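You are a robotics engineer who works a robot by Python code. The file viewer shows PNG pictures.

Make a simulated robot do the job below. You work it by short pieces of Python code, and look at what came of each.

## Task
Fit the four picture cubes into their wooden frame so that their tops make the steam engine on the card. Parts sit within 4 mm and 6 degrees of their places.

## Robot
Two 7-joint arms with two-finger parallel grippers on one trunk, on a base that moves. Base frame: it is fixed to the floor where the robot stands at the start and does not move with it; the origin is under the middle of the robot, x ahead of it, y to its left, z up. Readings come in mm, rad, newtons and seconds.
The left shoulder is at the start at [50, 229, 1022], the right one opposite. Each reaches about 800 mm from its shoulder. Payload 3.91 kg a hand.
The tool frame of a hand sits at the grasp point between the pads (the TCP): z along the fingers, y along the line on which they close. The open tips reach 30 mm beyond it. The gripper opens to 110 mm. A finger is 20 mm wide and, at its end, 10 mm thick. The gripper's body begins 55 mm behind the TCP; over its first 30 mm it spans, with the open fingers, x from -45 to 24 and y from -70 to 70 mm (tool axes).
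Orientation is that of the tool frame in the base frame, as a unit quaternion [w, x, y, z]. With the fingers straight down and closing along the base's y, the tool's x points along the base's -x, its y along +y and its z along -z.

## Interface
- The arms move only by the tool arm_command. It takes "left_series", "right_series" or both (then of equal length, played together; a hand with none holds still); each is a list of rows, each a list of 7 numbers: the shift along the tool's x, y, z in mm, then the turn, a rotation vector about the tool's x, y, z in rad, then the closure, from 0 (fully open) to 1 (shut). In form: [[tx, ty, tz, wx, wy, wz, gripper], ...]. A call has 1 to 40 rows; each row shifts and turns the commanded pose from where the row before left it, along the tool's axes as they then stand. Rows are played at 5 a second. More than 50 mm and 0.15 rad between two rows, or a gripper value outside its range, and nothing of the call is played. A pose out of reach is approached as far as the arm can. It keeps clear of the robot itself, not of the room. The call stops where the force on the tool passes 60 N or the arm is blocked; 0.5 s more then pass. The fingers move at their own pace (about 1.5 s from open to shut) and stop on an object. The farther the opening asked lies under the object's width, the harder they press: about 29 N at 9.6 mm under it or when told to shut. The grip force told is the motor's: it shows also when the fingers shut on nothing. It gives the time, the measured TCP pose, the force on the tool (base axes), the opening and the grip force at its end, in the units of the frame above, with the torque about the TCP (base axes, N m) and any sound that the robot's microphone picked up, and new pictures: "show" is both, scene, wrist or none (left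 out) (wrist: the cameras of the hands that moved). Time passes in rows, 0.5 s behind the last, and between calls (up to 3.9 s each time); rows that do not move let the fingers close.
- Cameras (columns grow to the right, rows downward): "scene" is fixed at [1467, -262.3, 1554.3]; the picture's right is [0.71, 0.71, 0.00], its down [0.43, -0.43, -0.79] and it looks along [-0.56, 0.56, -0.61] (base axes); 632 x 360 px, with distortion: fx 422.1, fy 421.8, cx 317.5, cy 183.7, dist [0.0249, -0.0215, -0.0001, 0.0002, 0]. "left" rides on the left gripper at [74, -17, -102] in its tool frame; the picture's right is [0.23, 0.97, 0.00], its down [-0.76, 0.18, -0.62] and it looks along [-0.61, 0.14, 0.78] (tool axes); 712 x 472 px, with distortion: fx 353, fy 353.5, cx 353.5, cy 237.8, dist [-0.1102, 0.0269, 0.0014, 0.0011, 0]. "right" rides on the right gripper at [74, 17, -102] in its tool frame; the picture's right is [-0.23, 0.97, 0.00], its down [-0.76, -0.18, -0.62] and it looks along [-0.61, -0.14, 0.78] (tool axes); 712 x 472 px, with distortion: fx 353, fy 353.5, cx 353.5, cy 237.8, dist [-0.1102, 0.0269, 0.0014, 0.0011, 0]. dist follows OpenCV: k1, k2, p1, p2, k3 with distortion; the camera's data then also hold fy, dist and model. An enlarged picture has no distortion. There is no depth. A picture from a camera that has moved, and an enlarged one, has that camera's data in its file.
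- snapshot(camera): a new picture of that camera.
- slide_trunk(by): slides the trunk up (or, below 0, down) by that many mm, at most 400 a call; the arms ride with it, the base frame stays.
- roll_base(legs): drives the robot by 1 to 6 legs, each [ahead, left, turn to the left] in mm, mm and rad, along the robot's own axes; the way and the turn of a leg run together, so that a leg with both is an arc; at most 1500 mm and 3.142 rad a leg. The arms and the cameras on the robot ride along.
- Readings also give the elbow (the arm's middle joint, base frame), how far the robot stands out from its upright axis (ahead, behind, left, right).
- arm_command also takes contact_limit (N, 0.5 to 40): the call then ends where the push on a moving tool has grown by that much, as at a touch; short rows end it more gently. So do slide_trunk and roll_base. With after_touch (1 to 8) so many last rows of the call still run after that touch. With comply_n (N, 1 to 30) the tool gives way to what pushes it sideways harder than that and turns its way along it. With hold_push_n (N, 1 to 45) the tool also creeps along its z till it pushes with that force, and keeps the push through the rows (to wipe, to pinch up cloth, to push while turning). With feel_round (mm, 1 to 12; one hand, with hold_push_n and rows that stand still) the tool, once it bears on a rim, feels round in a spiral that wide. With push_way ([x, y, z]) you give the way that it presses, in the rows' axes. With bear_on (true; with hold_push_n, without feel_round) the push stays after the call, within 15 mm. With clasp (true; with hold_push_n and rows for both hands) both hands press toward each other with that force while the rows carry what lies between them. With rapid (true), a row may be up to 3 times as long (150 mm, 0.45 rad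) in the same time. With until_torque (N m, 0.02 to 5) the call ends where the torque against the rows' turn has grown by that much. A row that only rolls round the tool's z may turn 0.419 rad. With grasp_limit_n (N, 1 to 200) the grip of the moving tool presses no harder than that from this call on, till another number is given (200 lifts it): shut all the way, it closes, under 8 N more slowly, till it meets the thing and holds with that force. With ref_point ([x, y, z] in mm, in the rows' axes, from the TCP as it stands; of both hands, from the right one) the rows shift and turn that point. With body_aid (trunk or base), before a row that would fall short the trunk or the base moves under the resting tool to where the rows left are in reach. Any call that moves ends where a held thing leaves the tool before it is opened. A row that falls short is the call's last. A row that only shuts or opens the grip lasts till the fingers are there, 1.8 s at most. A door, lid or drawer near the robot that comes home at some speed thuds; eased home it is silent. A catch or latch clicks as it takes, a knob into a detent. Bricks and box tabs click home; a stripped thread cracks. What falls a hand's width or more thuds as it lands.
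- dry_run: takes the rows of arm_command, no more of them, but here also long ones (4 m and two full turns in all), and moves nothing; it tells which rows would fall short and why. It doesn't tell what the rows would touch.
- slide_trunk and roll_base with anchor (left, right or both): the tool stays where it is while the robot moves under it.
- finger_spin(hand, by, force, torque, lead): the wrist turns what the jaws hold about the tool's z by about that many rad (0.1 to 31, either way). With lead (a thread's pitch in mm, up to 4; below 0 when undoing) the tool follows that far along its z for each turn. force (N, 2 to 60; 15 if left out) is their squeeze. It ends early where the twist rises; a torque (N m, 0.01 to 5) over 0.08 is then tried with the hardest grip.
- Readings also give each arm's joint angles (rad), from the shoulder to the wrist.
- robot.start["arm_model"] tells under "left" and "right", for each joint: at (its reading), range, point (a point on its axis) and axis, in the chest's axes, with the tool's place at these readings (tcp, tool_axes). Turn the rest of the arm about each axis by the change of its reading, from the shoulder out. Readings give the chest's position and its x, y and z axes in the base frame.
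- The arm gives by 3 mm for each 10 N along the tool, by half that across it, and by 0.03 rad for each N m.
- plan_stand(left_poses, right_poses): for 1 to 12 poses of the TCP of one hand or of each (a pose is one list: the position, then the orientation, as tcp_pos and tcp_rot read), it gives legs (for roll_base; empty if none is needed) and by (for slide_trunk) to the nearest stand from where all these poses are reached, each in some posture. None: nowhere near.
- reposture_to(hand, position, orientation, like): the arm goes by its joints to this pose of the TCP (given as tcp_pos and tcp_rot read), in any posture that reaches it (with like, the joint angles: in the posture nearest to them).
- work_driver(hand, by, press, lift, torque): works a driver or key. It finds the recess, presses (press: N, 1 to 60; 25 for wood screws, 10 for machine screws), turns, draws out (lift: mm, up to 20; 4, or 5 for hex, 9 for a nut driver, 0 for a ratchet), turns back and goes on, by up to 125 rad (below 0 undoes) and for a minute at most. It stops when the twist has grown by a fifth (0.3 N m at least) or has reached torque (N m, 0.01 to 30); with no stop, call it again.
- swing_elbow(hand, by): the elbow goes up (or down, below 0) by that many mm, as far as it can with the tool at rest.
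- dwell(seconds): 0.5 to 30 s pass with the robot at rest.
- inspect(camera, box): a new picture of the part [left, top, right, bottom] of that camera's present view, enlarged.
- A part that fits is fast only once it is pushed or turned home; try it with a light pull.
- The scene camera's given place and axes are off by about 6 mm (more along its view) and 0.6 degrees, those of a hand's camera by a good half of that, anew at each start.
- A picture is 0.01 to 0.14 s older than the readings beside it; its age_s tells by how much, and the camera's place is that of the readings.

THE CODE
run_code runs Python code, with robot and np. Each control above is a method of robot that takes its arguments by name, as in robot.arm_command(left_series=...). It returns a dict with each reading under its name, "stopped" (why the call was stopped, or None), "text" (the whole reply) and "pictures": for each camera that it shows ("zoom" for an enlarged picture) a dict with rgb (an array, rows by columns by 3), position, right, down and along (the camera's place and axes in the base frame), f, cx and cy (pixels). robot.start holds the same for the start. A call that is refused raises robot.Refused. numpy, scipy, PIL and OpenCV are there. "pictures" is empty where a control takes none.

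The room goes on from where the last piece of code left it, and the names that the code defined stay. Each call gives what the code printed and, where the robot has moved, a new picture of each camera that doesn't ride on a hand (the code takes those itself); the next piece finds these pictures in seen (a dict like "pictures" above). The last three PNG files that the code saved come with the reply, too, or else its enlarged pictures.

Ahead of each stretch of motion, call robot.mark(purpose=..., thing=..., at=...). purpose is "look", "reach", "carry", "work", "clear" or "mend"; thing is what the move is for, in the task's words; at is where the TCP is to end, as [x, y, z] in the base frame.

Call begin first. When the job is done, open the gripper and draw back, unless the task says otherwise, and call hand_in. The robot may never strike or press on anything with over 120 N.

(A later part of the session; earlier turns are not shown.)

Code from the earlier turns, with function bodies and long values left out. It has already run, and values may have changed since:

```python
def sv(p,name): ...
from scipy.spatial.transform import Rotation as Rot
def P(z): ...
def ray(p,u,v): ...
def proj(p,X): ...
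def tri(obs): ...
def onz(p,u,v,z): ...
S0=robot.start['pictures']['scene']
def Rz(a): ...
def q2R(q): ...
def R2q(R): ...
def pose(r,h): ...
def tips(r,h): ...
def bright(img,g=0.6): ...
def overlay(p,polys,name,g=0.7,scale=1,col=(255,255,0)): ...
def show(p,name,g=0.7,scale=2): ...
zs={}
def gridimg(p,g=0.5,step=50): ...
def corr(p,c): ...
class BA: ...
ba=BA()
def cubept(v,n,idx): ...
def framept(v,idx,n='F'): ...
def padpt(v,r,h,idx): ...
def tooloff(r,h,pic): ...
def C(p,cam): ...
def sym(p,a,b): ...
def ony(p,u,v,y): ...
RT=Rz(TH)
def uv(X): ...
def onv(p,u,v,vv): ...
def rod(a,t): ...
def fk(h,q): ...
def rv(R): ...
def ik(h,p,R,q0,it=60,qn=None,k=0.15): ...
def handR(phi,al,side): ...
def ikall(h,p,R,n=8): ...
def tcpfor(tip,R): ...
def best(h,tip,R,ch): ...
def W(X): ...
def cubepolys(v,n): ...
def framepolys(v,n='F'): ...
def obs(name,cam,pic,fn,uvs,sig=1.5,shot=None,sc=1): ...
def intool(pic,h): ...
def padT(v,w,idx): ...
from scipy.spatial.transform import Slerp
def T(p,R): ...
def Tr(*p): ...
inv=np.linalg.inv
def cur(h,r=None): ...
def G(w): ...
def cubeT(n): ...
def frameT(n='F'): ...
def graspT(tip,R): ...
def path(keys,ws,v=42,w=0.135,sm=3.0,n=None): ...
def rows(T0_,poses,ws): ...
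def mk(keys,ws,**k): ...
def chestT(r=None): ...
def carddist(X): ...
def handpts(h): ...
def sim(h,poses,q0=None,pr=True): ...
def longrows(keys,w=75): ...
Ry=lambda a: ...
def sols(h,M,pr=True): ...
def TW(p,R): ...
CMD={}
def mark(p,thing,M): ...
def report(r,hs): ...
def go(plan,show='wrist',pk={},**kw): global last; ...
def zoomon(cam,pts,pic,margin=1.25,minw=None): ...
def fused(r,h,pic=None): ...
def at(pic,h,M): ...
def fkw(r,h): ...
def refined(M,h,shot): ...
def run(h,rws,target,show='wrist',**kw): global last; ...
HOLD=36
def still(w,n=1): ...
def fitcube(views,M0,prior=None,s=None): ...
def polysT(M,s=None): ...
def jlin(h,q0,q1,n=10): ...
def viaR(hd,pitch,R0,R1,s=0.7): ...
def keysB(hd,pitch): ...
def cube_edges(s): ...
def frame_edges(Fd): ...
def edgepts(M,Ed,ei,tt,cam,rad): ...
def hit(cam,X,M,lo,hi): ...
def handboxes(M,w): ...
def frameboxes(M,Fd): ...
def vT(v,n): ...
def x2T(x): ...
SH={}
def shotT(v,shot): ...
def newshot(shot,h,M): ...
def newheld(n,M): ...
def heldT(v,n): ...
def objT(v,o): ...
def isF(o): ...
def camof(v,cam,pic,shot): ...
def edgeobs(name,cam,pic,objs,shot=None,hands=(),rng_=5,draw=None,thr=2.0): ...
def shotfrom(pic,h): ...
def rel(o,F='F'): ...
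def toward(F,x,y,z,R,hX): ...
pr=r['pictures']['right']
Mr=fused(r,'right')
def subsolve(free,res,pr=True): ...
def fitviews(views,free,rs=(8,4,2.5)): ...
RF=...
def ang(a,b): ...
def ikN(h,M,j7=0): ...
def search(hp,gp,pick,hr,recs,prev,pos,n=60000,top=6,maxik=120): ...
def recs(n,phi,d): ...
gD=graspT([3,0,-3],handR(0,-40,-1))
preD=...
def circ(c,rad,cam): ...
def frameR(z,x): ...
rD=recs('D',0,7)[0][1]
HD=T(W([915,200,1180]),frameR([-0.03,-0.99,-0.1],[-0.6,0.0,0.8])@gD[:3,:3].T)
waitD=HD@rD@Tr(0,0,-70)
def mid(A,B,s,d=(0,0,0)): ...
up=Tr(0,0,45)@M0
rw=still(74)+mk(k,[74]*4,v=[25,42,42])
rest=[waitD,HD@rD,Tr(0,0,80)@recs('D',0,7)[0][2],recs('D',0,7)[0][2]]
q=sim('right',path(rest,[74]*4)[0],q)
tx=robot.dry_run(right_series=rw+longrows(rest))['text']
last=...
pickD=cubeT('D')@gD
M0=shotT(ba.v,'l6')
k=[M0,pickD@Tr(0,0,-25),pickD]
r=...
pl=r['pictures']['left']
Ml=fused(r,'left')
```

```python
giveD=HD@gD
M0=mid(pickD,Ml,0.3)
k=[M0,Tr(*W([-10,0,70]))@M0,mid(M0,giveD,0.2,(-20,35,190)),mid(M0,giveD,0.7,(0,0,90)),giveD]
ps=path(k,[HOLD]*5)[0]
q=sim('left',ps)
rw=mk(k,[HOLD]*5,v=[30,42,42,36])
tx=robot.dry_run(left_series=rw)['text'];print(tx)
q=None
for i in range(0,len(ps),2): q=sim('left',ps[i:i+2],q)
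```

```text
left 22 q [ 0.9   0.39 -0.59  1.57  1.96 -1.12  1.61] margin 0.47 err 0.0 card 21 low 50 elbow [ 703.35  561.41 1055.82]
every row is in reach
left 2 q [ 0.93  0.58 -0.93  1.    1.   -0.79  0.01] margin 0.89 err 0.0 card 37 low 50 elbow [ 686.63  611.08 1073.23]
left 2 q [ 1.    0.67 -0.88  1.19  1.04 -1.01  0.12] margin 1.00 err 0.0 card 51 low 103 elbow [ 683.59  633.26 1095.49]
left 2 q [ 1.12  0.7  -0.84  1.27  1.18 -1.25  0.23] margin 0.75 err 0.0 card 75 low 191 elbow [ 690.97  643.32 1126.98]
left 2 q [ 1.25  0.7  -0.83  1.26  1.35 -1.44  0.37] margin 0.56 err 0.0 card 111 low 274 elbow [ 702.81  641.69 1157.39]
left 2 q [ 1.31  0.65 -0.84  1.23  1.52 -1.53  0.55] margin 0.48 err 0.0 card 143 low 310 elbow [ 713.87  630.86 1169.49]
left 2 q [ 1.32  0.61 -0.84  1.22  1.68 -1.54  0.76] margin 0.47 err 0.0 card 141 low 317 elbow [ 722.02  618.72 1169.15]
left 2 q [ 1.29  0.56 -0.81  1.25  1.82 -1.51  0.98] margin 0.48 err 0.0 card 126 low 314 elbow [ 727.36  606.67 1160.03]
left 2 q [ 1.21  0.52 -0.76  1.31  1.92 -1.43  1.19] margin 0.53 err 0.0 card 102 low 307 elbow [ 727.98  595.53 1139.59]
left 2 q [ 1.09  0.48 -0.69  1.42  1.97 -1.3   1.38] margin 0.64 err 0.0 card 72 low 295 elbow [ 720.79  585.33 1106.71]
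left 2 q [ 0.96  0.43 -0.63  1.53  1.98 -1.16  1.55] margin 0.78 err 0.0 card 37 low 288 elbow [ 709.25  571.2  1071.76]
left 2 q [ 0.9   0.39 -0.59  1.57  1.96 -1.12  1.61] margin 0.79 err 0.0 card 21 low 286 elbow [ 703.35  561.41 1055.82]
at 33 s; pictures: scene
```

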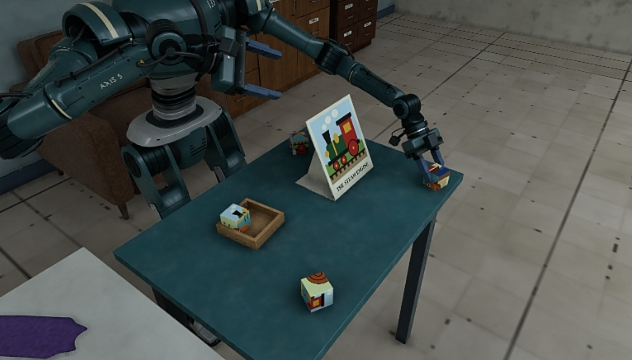

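```python
k=[M0,Tr(*W([-10,0,70]))@M0,mid(M0,giveD,0.2,(-20,35,175)),mid(M0,giveD,0.7,(0,0,85)),giveD]
rw=mk(k,[HOLD]*5,v=[30,42,42,36])
mark('carry','picture cube with the small wheels',giveD)
r=run('left',rw,giveD)
def bothshots(tag):
    global pl,pr,Ml,Mr
    pl=last['pictures'].get('left') or robot.snapshot(camera='left')['pictures']['left']
    pr=last['pictures'].get('right') or robot.snapshot(camera='right')['pictures']['right']
    Ml=fused(last,'left',pl);Mr=fused(last,'right',pr);newshot('l'+tag,'left',Ml);newshot('r'+tag,'right',Mr)
def threeviews(tag,pol,m=1.5):
    for i,(cam,pic,M) in enumerate((('right',pr,Mr),('left',pl,Ml),('scene',S0,None))):
        n=cam[0]+tag;zs[n]=zoomon(cam,np.vstack(pol),pic,m)
        overlay(C(zs[n] if M is None else at(zs[n],cam,M),cam),pol,'o%d.png'%(i+1),scale=2)
bothshots('8');threeviews('8',polysT(Ml@inv(gD)))
```

```text
t 37.7 stopped None {"left joints allow a turn about the tool's z of": [4.538, -1.92]}
left [ 877.7  349.5 1183.9] err [0.73 1.79 1.61] [-0.24 -0.19  0.25] F [-0.9, 0.0, -0.5] w 49.4 28.7 q [0.887, 0.375, -0.555, 1.578, 1.936, -1.134, 1.623] elbow [ 704.15  556.   1052.5 ]
chest [380.8, 278.4, 1222.2]
at 38 s; pictures: scene, o1.png, o2.png, o3.png
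```

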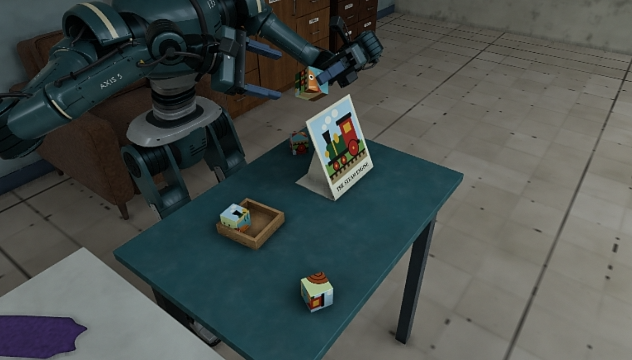

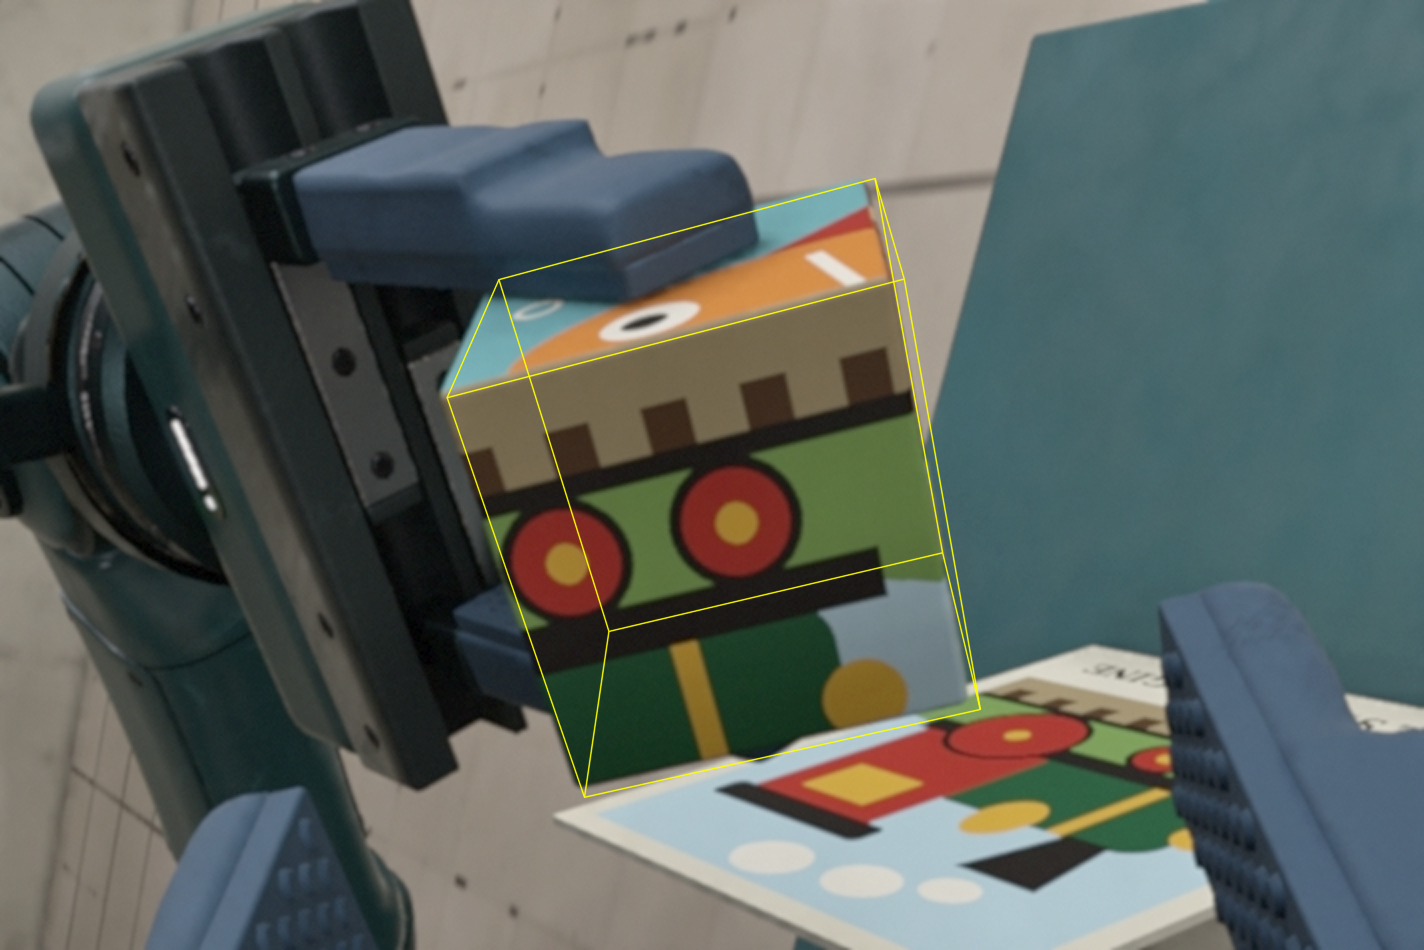

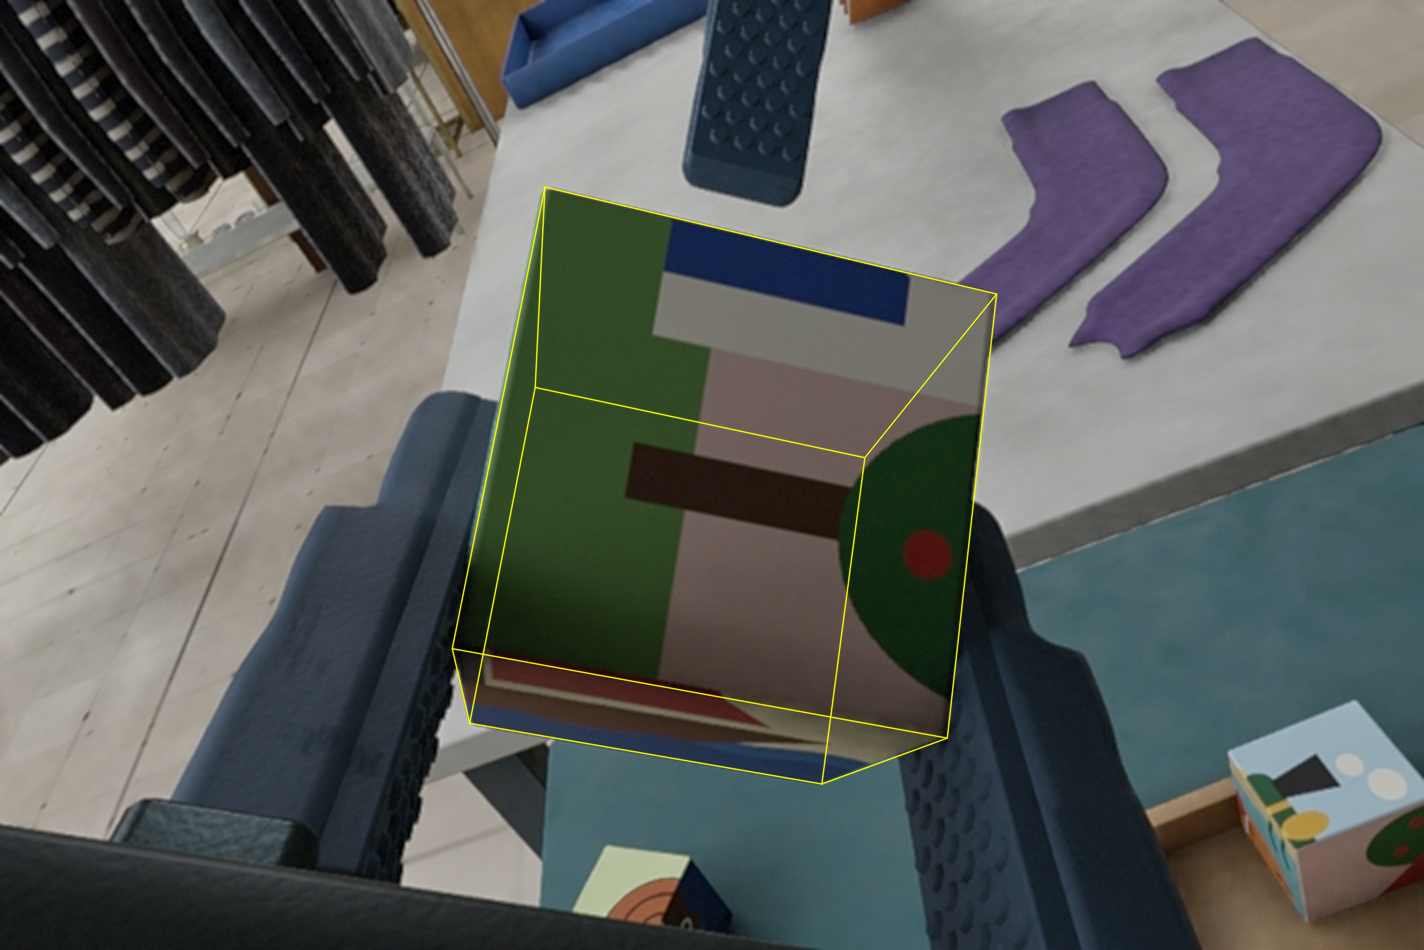

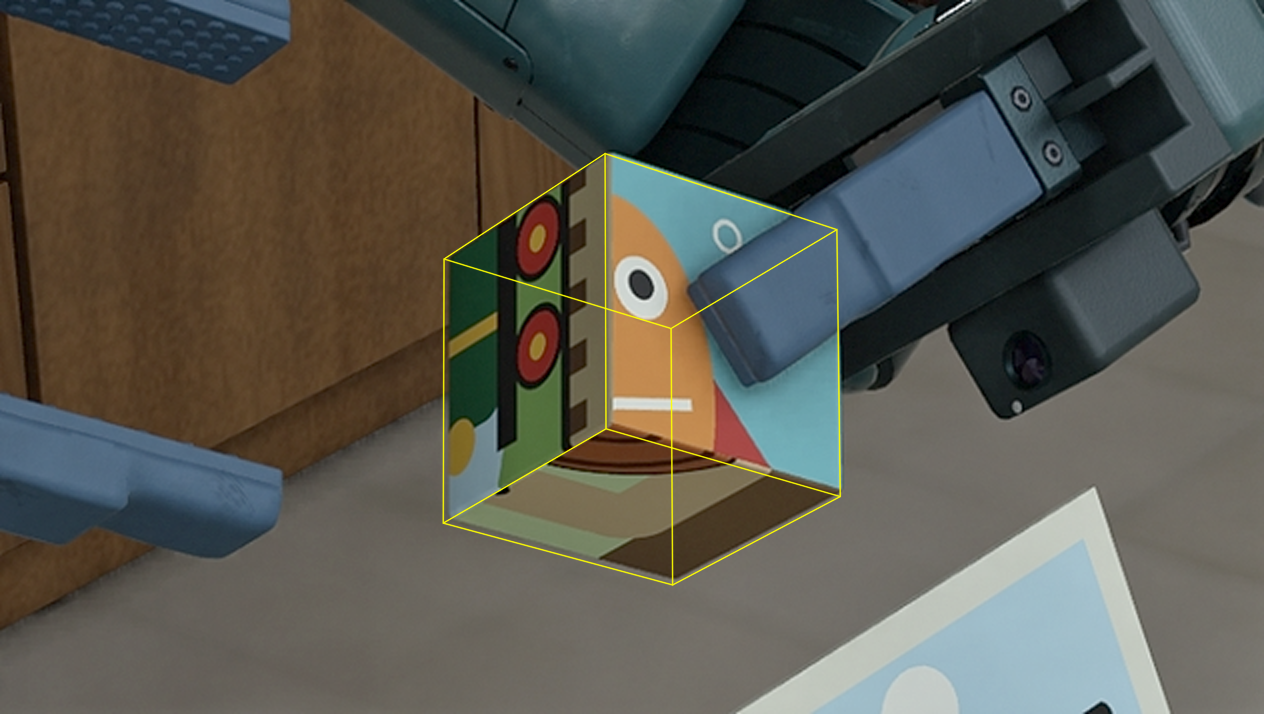

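```python
newheld('hD',inv(gD));o=('hD','l8');hs=[('l8',49.5),('r8',74.5)]
fitviews(dict(er8=('right',zs['r8'],[o],'r8',hs),el8=('left',zs['l8'],[o],'l8',hs),es8=('scene',zs['s8'],[o],None,hs)),['hD','n_l8','n_r8'],(6,4,2.5))
for n in('sHl','sHr'):
    ba.res[n]=(lambda f:lambda v:f(v)*0.5)(ba.res[n])
ba.solve(False);print({n:np.array2string(ba.v[n],precision=4) for n in['c_scene','c_left','c_right','zt','S','Fd','F3','n_l8','n_r8','hD']})
M0=shotT(ba.v,'r8');takeD=objT(ba.v,o)@rD
D_=inv(M0)@takeD;print(D_[:3,3],np.degrees(rv(D_[:3,:3])))
rw=mk([M0,takeD@Tr(0,0,-25),takeD],[74,70,70],v=20,sm=2)
print(robot.dry_run(right_series=rw)['text'])
import os
for f_ in('o2.png','o3.png'): os.remove(f_)
```

```text
{'hD': array([-1.14, -0.28,  0.35,  0.  , -0.  , -0.  ]), 'n_l8': array([-0.1 ,  0.22,  0.32, -0.  , -0.  ,  0.  ]), 'n_r8': array([ 0.33,  0.16,  0.1 , -0.  ,  0.  ,  0.  ])} {'er8': 0.54, 'el8': 0.47, 'es8': 0.36}
[59, 57, 82]
{'c_scene': '[ 3.9168  5.4061 -1.3561  0.0062  0.0092  0.0092]', 'c_left': '[ 2.1332 -3.0306  1.5441 -0.0065 -0.0042 -0.0002]', 'c_right': '[ 1.0143  2.6684 -4.4878  0.0016  0.      0.002 ]', 'zt': '[820.874]', 'S': '[49.7221]', 'Fd': '[119.7517  29.2986 101.482    7.8826]', 'F3': '[803.928  181.1635  13.976 ]', 'n_l8': '[-0.2094  0.2142 -0.026  -0.0003 -0.0002  0.    ]', 'n_r8': '[ 0.1323  0.0116  0.0464  0.      0.0002 -0.    ]', 'hD': '[-0.9742 -0.2793  0.3804  0.0012 -0.0026 -0.0016]'}
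[ 1.38 -2.5  71.15] [ 0.43 -0.2  -0.6 ]
every row is in reach
at 38 s; pictures: scene, o1.png
```

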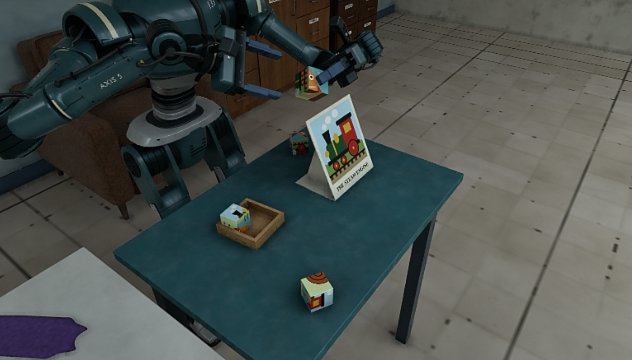

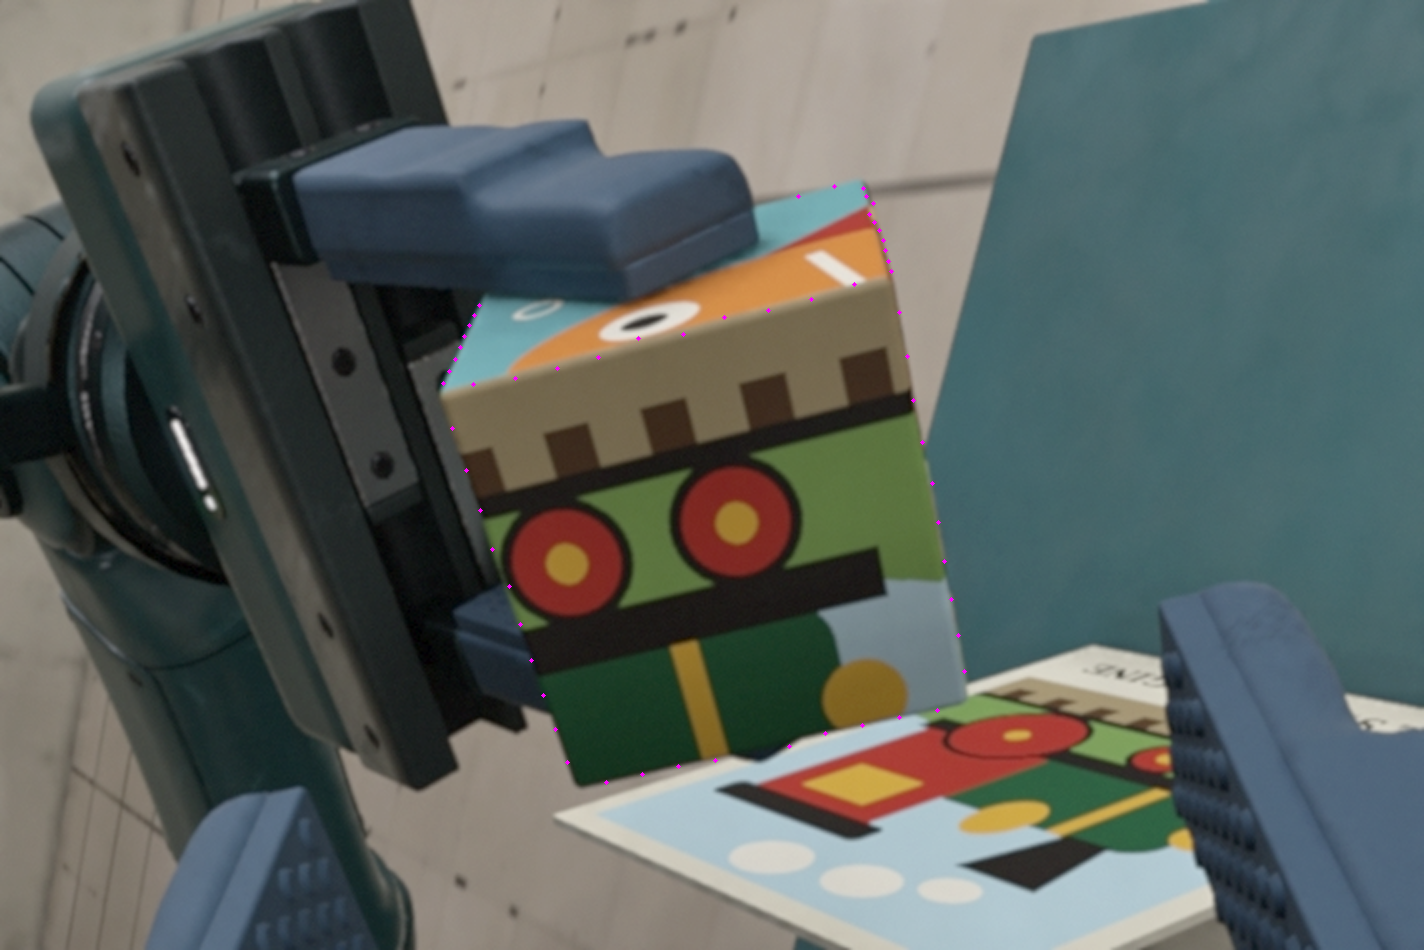

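```python
rD=recs('D',0,5)[0][1];takeD=objT(ba.v,o)@rD
mark('reach','picture cube with the small wheels',takeD)
r=run('right',mk([M0,takeD@Tr(0,0,-25),takeD],[74,70,70],v=20,sm=2)+still(70)+still(HOLD),takeD)
print(r['left_wrist_force'],r['left_gripper_width'],r['right_ft_torque'])
bothshots('9');zs['r9']=zoomon('right',np.vstack(polysT(Mr@inv(rD))),pr,1.5)
overlay(C(at(zs['r9'],'right',Mr),'right'),polysT(Mr@inv(rD)),'o1.png',scale=2)
```

```text
t 40.0 stopped None {'left_mean force': [0.05, -0.03, -0.49], 'right_mean force': [0.06, 0.12, 0.21], "right joints allow a turn about the tool's z of": [5.236, -0.698]}
right [ 868.2  296.1 1195.3] err [-1.32  1.8  -2.04] [0.23 0.36 0.11] F [0.5, 0.1, 0.3] w 48.8 28.7 q [1.323, 0.833, -1.079, 1.995, 1.525, -0.794, -2.279] elbow [ 683.08 -223.03 1176.  ]
chest [380.9, 278.4, 1222.2]
[0.0, 0.7, 0.3] 49.4 [-0.02, -0.01, -0.05]
at 40 s; pictures: scene, o1.png
```

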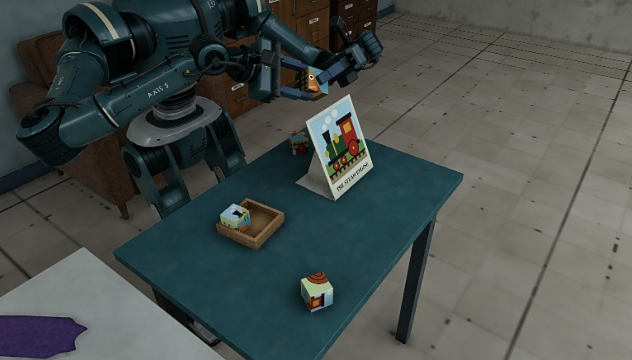

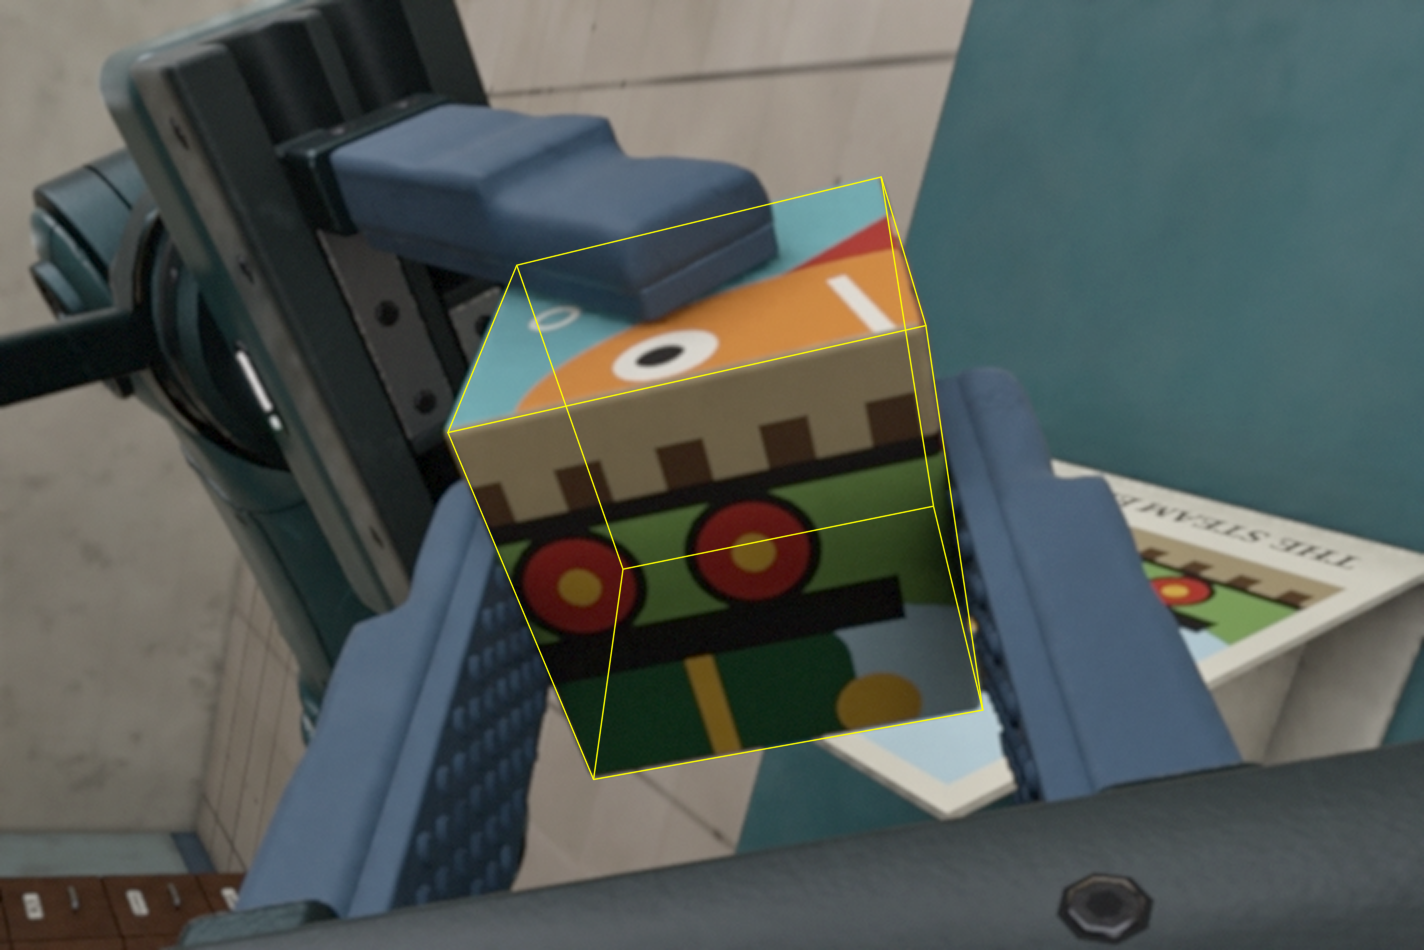

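```python
newheld('hD2',inv(rD))
fitviews(dict(er9=('right',zs['r9'],[('hD2','r9')],'r9',[('r9',49),('l9',49.5)])),['hD2'],(4,2.5));os.remove('o1.png')
hD=heldT(ba.v,'hD2')
Mr0=takeD;Ml0=shotT(ba.v,'l8')
ovD=toward('F3',31,-24,34,RF['D'],hD)
kr=[Mr0,Mr0@Tr(0,0,-30),mid(Mr0,ovD,0.55,(15,-45,20)),Tr(0,0,45)@ovD,ovD]
gA=graspT([0,0,-3],handR(0,0,-1));pickA=cubeT('A')@gA;preA=Tr(0,0,48)@pickA
kl=[Ml0,Ml0@Tr(0,0,-50),T(W([735,385,1150]),mid(Ml0,preA,0.35)[:3,:3]),T(W([715,425,1010]),mid(Ml0,preA,0.75)[:3,:3]),preA]
vr=[20,42,42,20];vl=[30,42,42,25]
n=max(len(path(kr,[0]*5,v=vr)[0]),len(path(kl,[0]*5,v=vl)[0]))
PR,wr=path(kr,[HOLD]*5,v=vr,n=n);PL,wl=path(kl,[76]*5,v=vl,n=n)
sim('right',PR);q=None
for i in range(0,n,2): q=sim('left',PL[i:i+2],q)
a=dict(left_series=rows(Ml0,PL,wl),right_series=rows(Mr0,PR,wr))
print(n,robot.dry_run(**a)['text'])
```

```text
{'hD2': array([-0.26, -0.66, -0.98, -0.  , -0.  , -0.  ])} {'er9': 0.43}
[46]
right 20 q [ 1.27  0.76 -1.55  1.82  1.31 -1.45 -2.17] margin 0.48 err 0.0 card 154 low 155 elbow [ 694.87 -202.36 1152.66]
left 2 q [ 0.88  0.4  -0.52  1.58  1.95 -1.17  1.62] margin 0.78 err 0.0 card 19 low 288 elbow [ 697.59  565.81 1050.23]
left 2 q [ 0.84  0.51 -0.46  1.67  2.02 -1.3   1.57] margin 0.71 err 0.0 card 35 low 288 elbow [ 679.92  598.15 1051.41]
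left 2 q [ 0.78  0.68 -0.42  1.85  2.1  -1.45  1.47] margin 0.56 err 0.0 card 69 low 283 elbow [ 650.17  642.41 1060.  ]
left 2 q [ 0.73  0.87 -0.41  2.02  2.18 -1.55  1.32] margin 0.46 err 0.0 card 67 low 280 elbow [ 614.55  686.21 1081.6 ]
left 2 q [ 0.74  1.   -0.49  2.11  2.15 -1.61  1.12] margin 0.40 err 0.0 card 53 low 264 elbow [ 594.66  709.71 1104.57]
left 2 q [ 0.8   1.06 -0.66  2.16  2.   -1.63  0.91] margin 0.36 err 0.0 card 26 low 239 elbow [ 590.91  718.07 1120.01]
left 2 q [ 0.85  1.1  -0.85  2.23  1.8  -1.61  0.75] margin 0.29 err 0.0 card 7 low 215 elbow [ 588.32  723.21 1130.86]
left 2 q [ 0.89  1.1  -1.05  2.32  1.53 -1.58  0.67] margin 0.19 err 0.0 card 2 low 189 elbow [ 590.95  722.21 1131.52]
left 2 q [ 0.89  1.06 -1.24  2.39  1.22 -1.58  0.66] margin 0.12 err 0.0 card 7 low 165 elbow [ 598.23  715.17 1121.87]
left 2 q [ 0.9   1.04 -1.34  2.41  1.09 -1.58  0.66] margin 0.10 err 0.0 card 14 low 155 elbow [ 602.54  711.57 1118.44]
20 every row is in reach
at 40 s; pictures: scene
```

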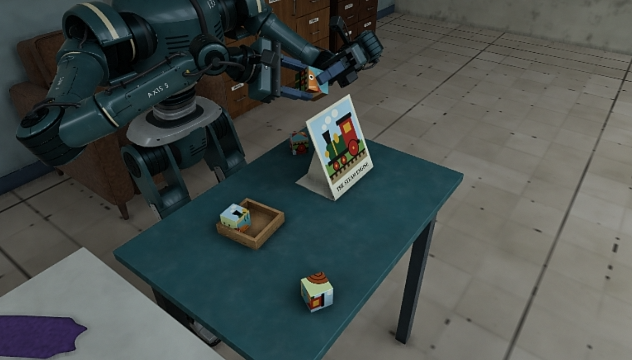

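```python
def carddist(X):
    x=uv(X);hh=max(0,min(x[2],1035)-821);lo=np.array([790+hh*0.21,279,821]);hi=np.array([932-hh*0.44,485,1035])
    return np.linalg.norm(np.maximum(0,np.maximum(lo-x,x-hi)))
def handpts(h):
    sg=-1 if h=='left' else 1
    return np.array([[x,y,z] for x in(-25,25) for y in(-72,0,72) for z in(-55,-115)]+[[-47,y,z] for y in(-22,22) for z in(-55,-110)]+[[x,17*sg+y,z] for x in(60,100) for y in(-20,20) for z in(-85,-130)]+[[x,y,30] for x in(-10,10) for y in(-50,50)])
sim('left',PL)
mark('clear','picture cube with the small wheels',Ml0@Tr(0,0,-50))
r=run('left',still(76),Ml0,show=None);print(r['right_gripper_width'])
if r['left_gripper_width']>70 and r['right_gripper_width']>46:
    mark('carry','picture cube with the small wheels',toward('F3',25.8,-25.8,0,RF['D'],hD))
    last=robot.arm_command(**a,show='wrist');CMD['left']=preA;CMD['right']=ovD;report(last,['left','right'])
    bothshots('10')
    pol=framepolys(ba.v,'F3')[:2]+polysT(Mr@hD)+polysT(vT(ba.v,'pB'))[:1]
    zs['r10']=zoomon('right',np.vstack(pol),pr,1.1);overlay(C(at(zs['r10'],'right',Mr),'right'),pol,'o1.png',scale=2)
    zs['s10']=zoomon('scene',np.vstack(pol+framepolys(ba.v,'F3')),S0,1.1);overlay(C(zs['s10'],'scene'),pol,'o2.png',scale=2)
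    zs['l10']=zoomon('left',np.vstack(cubepolys(ba.v,'A')),pl,1.5);overlay(C(at(zs['l10'],'left',Ml),'left'),cubepolys(ba.v,'A'),'o3.png',scale=1)
```

```text
left 20 q [ 0.9   1.04 -1.34  2.41  1.09 -1.58  0.66] margin 0.10 err 0.0 card 39 low 155 elbow [ 602.54  711.57 1118.44]
t 40.8 stopped None {'left_mean force': [-0.23, 0.14, 0.12], 'right_mean force': [-0.24, 0.07, -0.13], "left joints allow a turn about the tool's z of": [4.538, -1.92]}
left [ 877.8  349.7 1183.9] err [0.49 0.89 0.23] [ 0.06  0.02 -0.16] F [-0.4, 0.3, 0.0] w 76.7 0.1 q [0.888, 0.375, -0.555, 1.576, 1.936, -1.136, 1.621] elbow [ 704.15  556.   1052.5 ]
chest [380.9, 278.4, 1222.2]
48.8
t 45.2 stopped None {"left joints allow a turn about the tool's z of": [3.665, -2.618], "right joints allow a turn about the tool's z of": [5.411, -0.873]}
left [628.7 515.3 920.5] err [ 0.5   0.75 -0.27] [ 0.25  0.05 -0.18] F [-0.5, 0.2, 0.8] w 76.7 0.1 q [0.564, 0.967, -0.965, 2.409, 1.012, -1.749, 0.55] elbow [ 575.31  697.26 1066.9 ]
right [837.7 166.4 921.3] err [-1.38  1.38 -0.38] [0.13 0.14 0.17] F [0.9, 0.1, -1.1] w 48.8 29.0 q [1.267, 0.749, -1.541, 1.815, 1.307, -1.452, -2.171] elbow [ 694.01 -201.41 1149.2 ]
chest [380.8, 278.3, 1222.0]
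at 45 s; pictures: scene, o1.png, o2.png, o3.png
```

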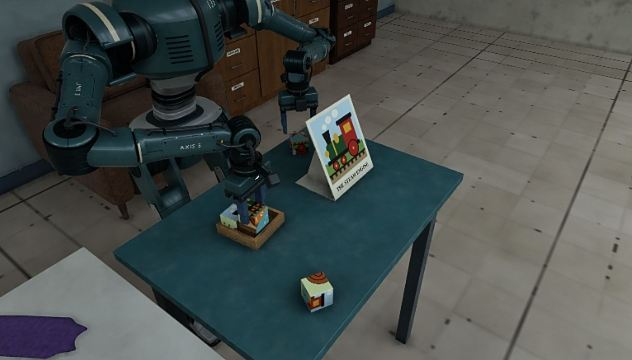

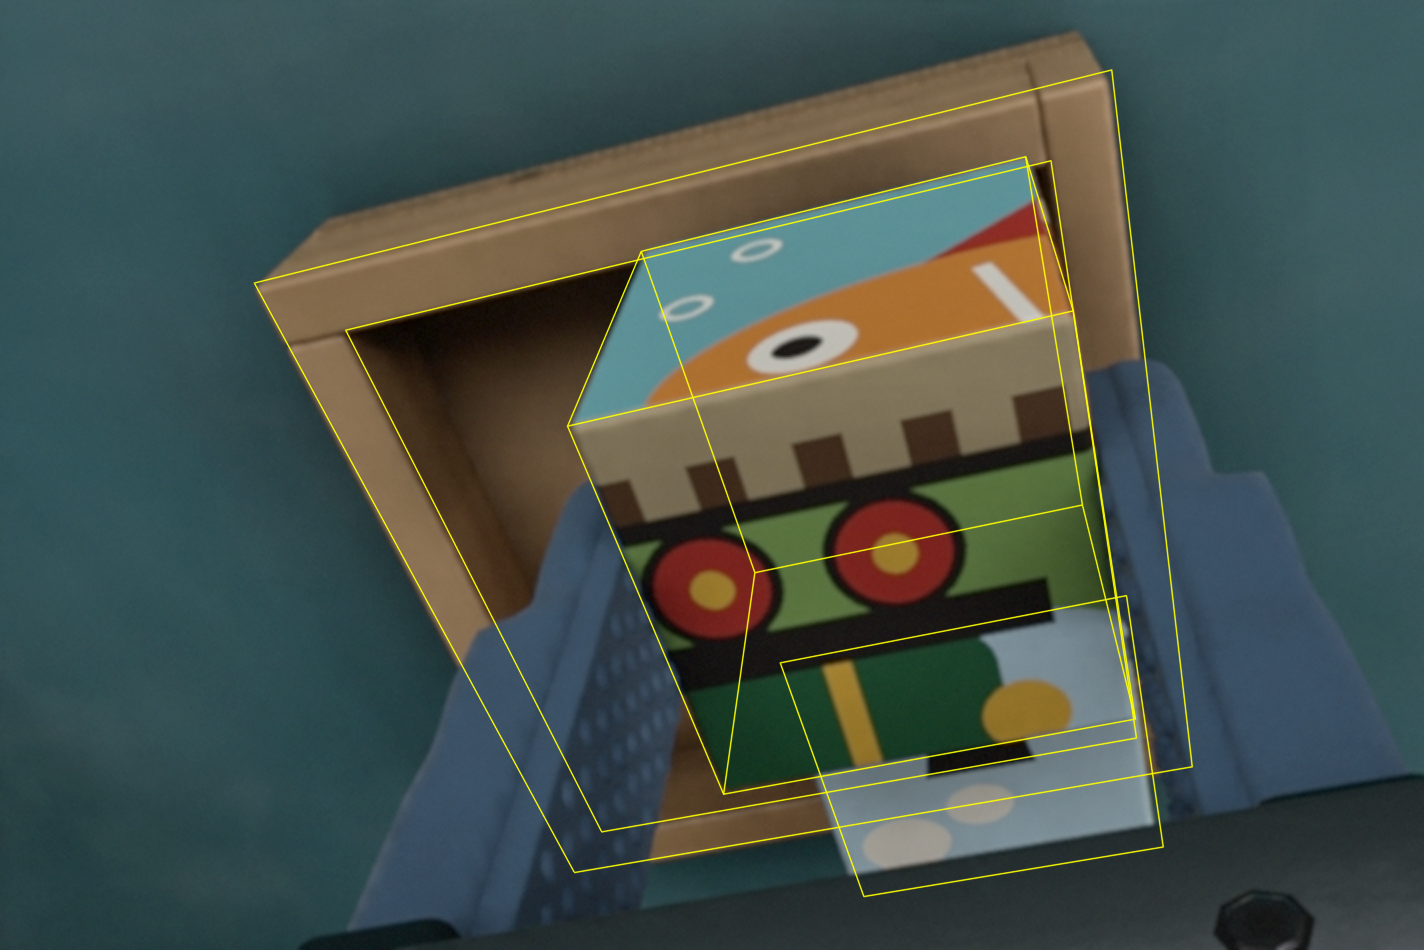

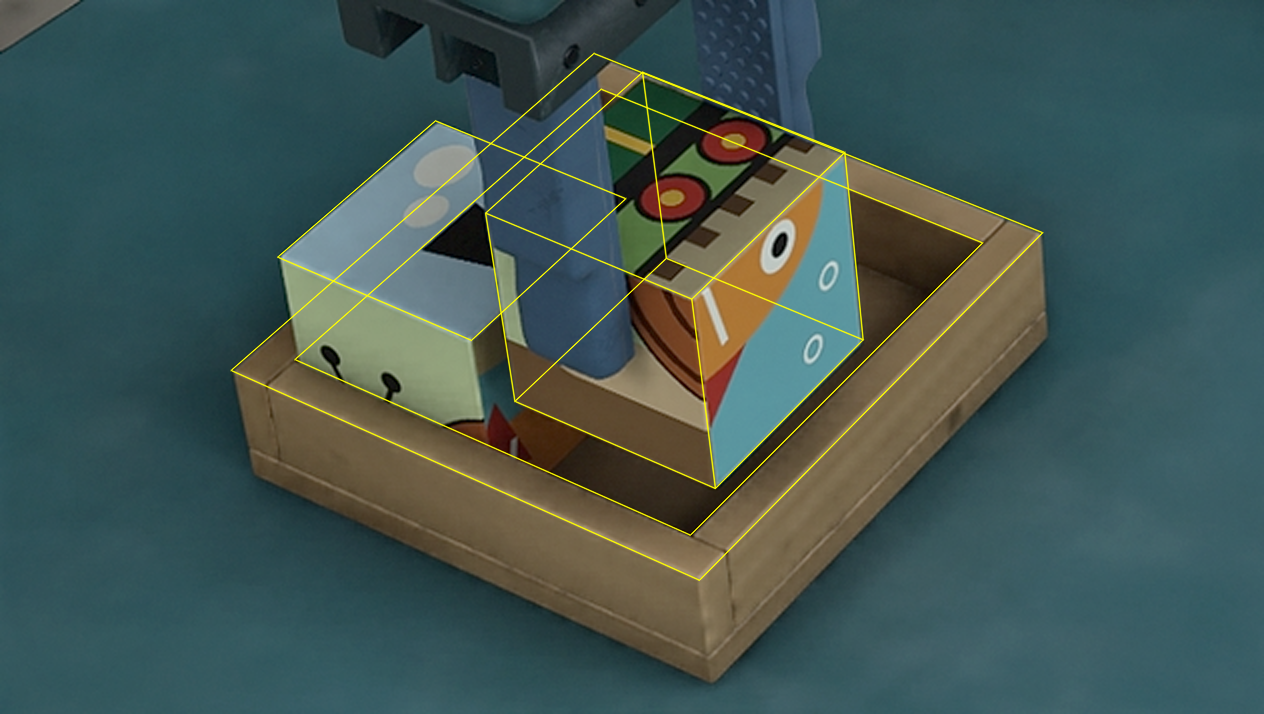

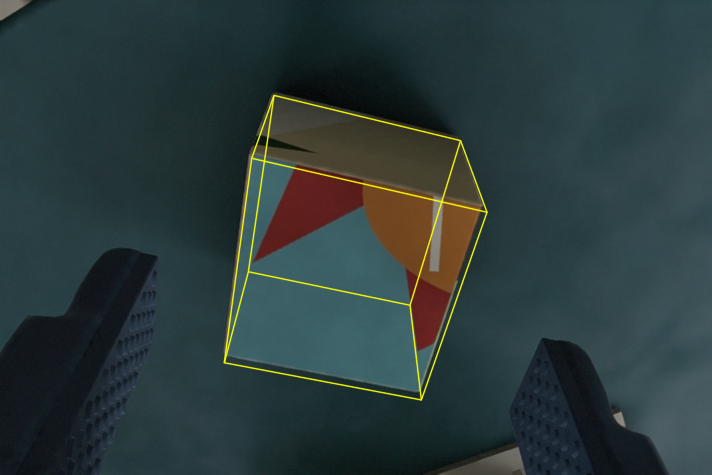

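```python
newheld('hD3',hD);o=('hD3','r10');hs=[('r10',49)]
fitviews(dict(er10=('right',zs['r10'],[o,'pB','F3'],'r10',hs),es10=('scene',zs['s10'],[o,'pB','F3'],None,hs),el10=('left',zs['l10'],['A'],'l10')),['hD3','n_r10','n_l10'],(8,5,3,2.5))
print(rel(o,'F3'))
ba.solve(False);print({n:np.array2string(ba.v[n],precision=4) for n in['c_scene','c_left','c_right','zt','S','Fd','F3','n_r10','n_l10','hD3','A']});print(rel(o,'F3'),rel('pB','F3'))
for f_ in('o2.png',): os.remove(f_)
```

```text
{'hD3': array([ 0.36, -0.39, -0.57, -0.  ,  0.01, -0.  ]), 'n_r10': array([ 0.35, -0.57, -0.22,  0.  ,  0.  , -0.  ]), 'n_l10': array([ 0.47,  1.09,  0.12, -0.  , -0.  ,  0.  ])} {'er10': 0.31, 'es10': 0.4, 'el10': 0.4}
[122, 207, 70]
(array([ 31.42, -23.28,  33.9 ]), array([-0.15,  0.25,  0.42]))
{'c_scene': '[ 4.2151  5.3811 -1.1862  0.0063  0.0088  0.0092]', 'c_left': '[ 2.2168 -2.9585  1.4318 -0.0064 -0.0045 -0.0004]', 'c_right': '[ 1.0138  2.7201 -4.5403  0.0017  0.0002  0.0015]', 'zt': '[820.8471]', 'S': '[49.7346]', 'Fd': '[119.7792  29.2909 101.5029   7.7673]', 'F3': '[803.7822 181.1859  13.9524]', 'n_r10': '[ 0.3551 -0.4974 -0.1338  0.0003  0.0004 -0.0003]', 'n_l10': '[ 0.3433  0.8011  0.0074 -0.0006 -0.0001 -0.    ]', 'hD3': '[ 0.3633 -0.4096 -0.6566 -0.0041  0.0056 -0.0035]', 'A': '[627.8264 514.5686 -30.2056]'}
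(array([ 31.47, -23.31,  34.11]), array([-0.15,  0.25,  0.46])) (array([-25.4 , -25.66,   0.  ]), array([0.  , 0.  , 0.36]))
at 45 s; pictures: o1.png, o3.png
```

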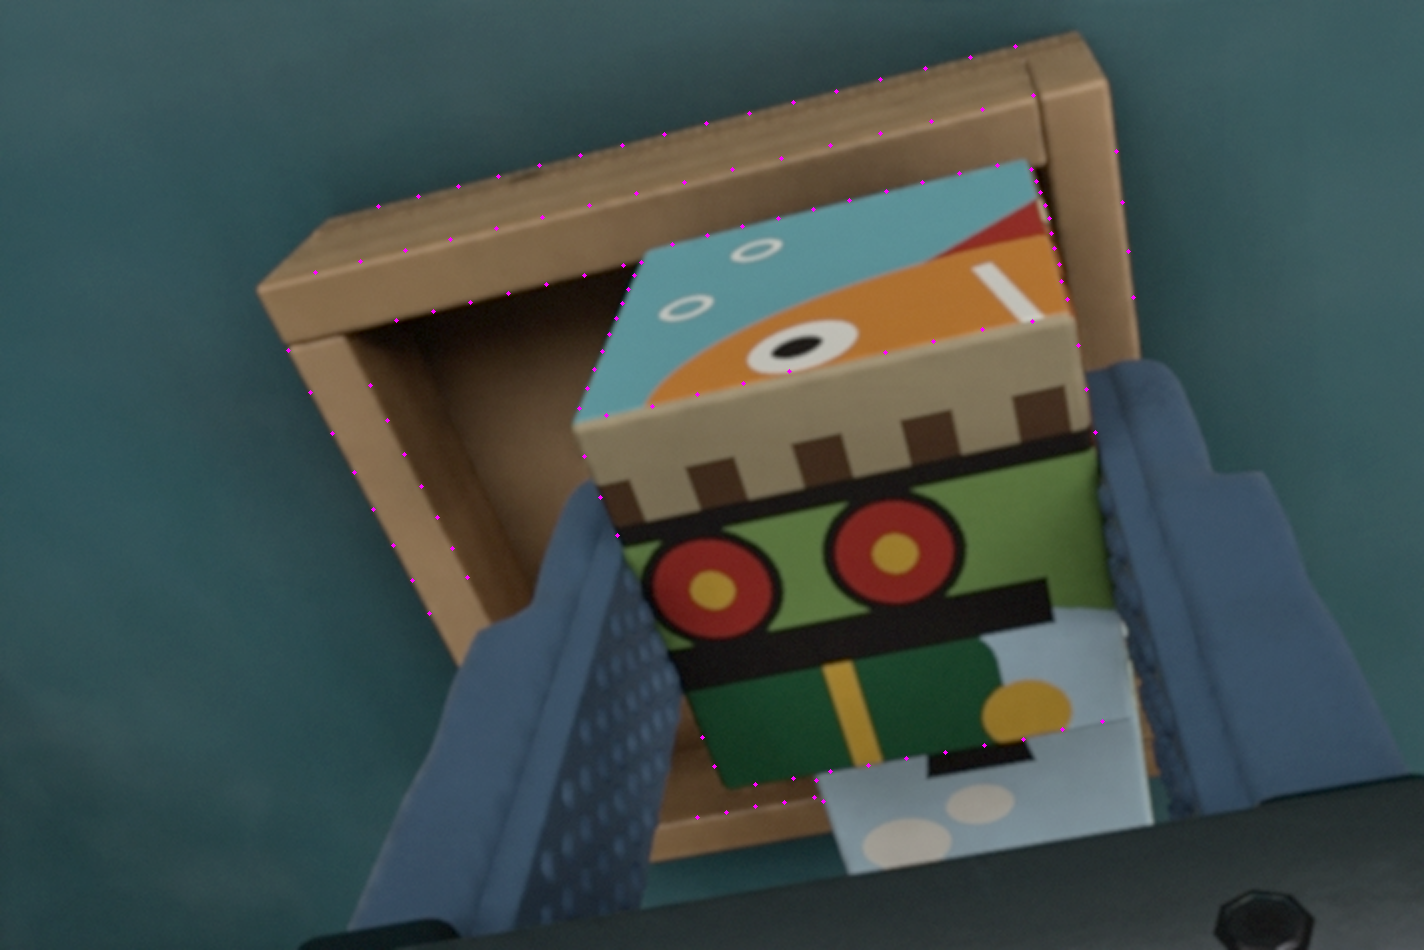

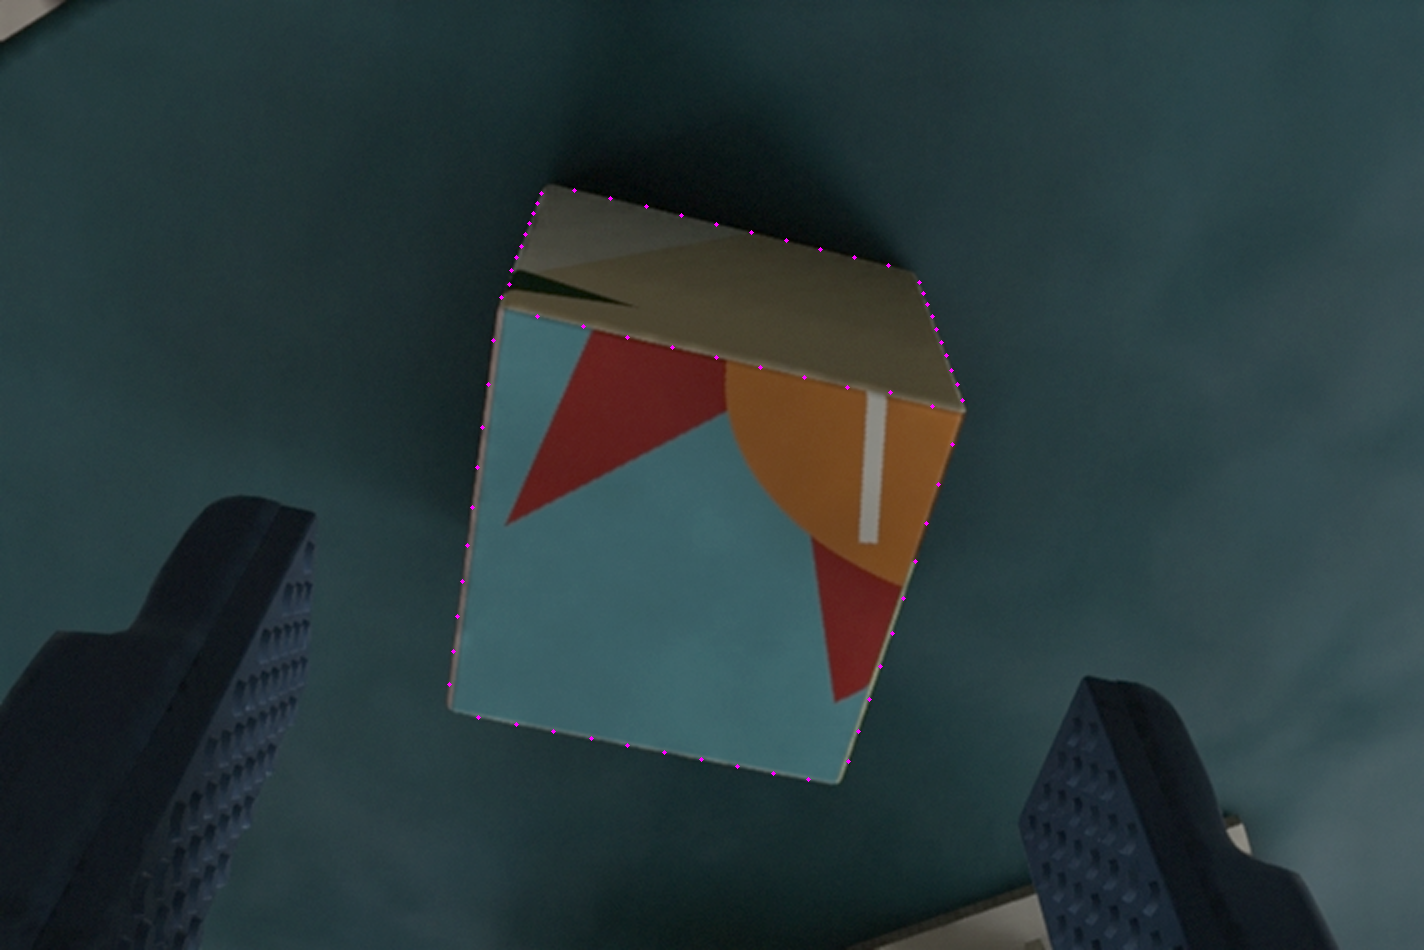

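```python
hD=heldT(ba.v,'hD3');M0=shotT(ba.v,'r10')
k=[M0]+[toward('F3',*p,RF['D'],hD) for p in[(24.4,-23.8,27),(24.4,-23.8,15),(25.6,-26.2,3),(25.6,-26.2,-0.5)]]
r=run('right',mk(k,[HOLD]*5,v=[4,5,5,2],sm=1)+still(HOLD,2),k[-1],contact_limit=8)
pr=r['pictures']['right'];Mr=fused(r,'right');newshot('r11','right',mid(Mr,k[-1],0.5) if r['stopped'] is None else Mr);Mr=SH['r11'][1]
pol=framepolys(ba.v,'F3')+polysT(Mr@hD)+polysT(vT(ba.v,'pB'))[:1]
zs['r11']=zoomon('right',np.vstack(pol),pr,1.1);zs['s11']=zoomon('scene',np.vstack(pol),S0,1.1)
newheld('hD4',hD);o=('hD4','r11');hs=[('r11',49)];ba.add('F4',ba.v['F3'].copy());ba.add('pB4',ba.v['pB'].copy())
fitviews(dict(er11=('right',zs['r11'],[o,'pB4','F4'],'r11',hs),es11=('scene',zs['s11'],[o,'pB4','F4'],None,hs)),['hD4','n_r11','F4','pB4'],(6,4,3,2.5))
print(rel(o,'F4'),rel('pB4','F4'))
```

```text
t 48.0 stopped None {'left_mean force': [0.36, -0.45, -0.08], 'right_mean force': [-0.7, -0.81, 2.27], "right joints allow a turn about the tool's z of": [5.585, -0.873]}
right [832.9 163.3 886.8] err [-0.74  1.67  0.43] [-0.12  0.31  0.05] F [-0.2, -1.4, 2.2] w 48.8 28.9 q [1.204, 0.749, -1.567, 1.791, 1.25, -1.391, -2.169] elbow [ 691.88 -201.43 1139.  ]
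chest [380.7, 278.4, 1222.0]
{'hD4': array([-0.11,  0.14, -0.16, -0.01, -0.  , -0.  ]), 'n_r11': array([ 0.26, -0.02, -0.24, -0.  ,  0.  ,  0.  ]), 'F4': array([804.05, 180.55,  13.76]), 'pB4': array([785.65, 149.32,  14.5 ])} {'er11': 0.41, 'es11': 0.31}
[119, 139]
(array([ 25.61, -25.22,   0.09]), array([0.21, 0.54, 0.23])) (array([-25.3 , -25.95,   0.  ]), array([0.  , 0.  , 0.74]))
at 48 s; pictures: scene, o1.png, o2.png
```

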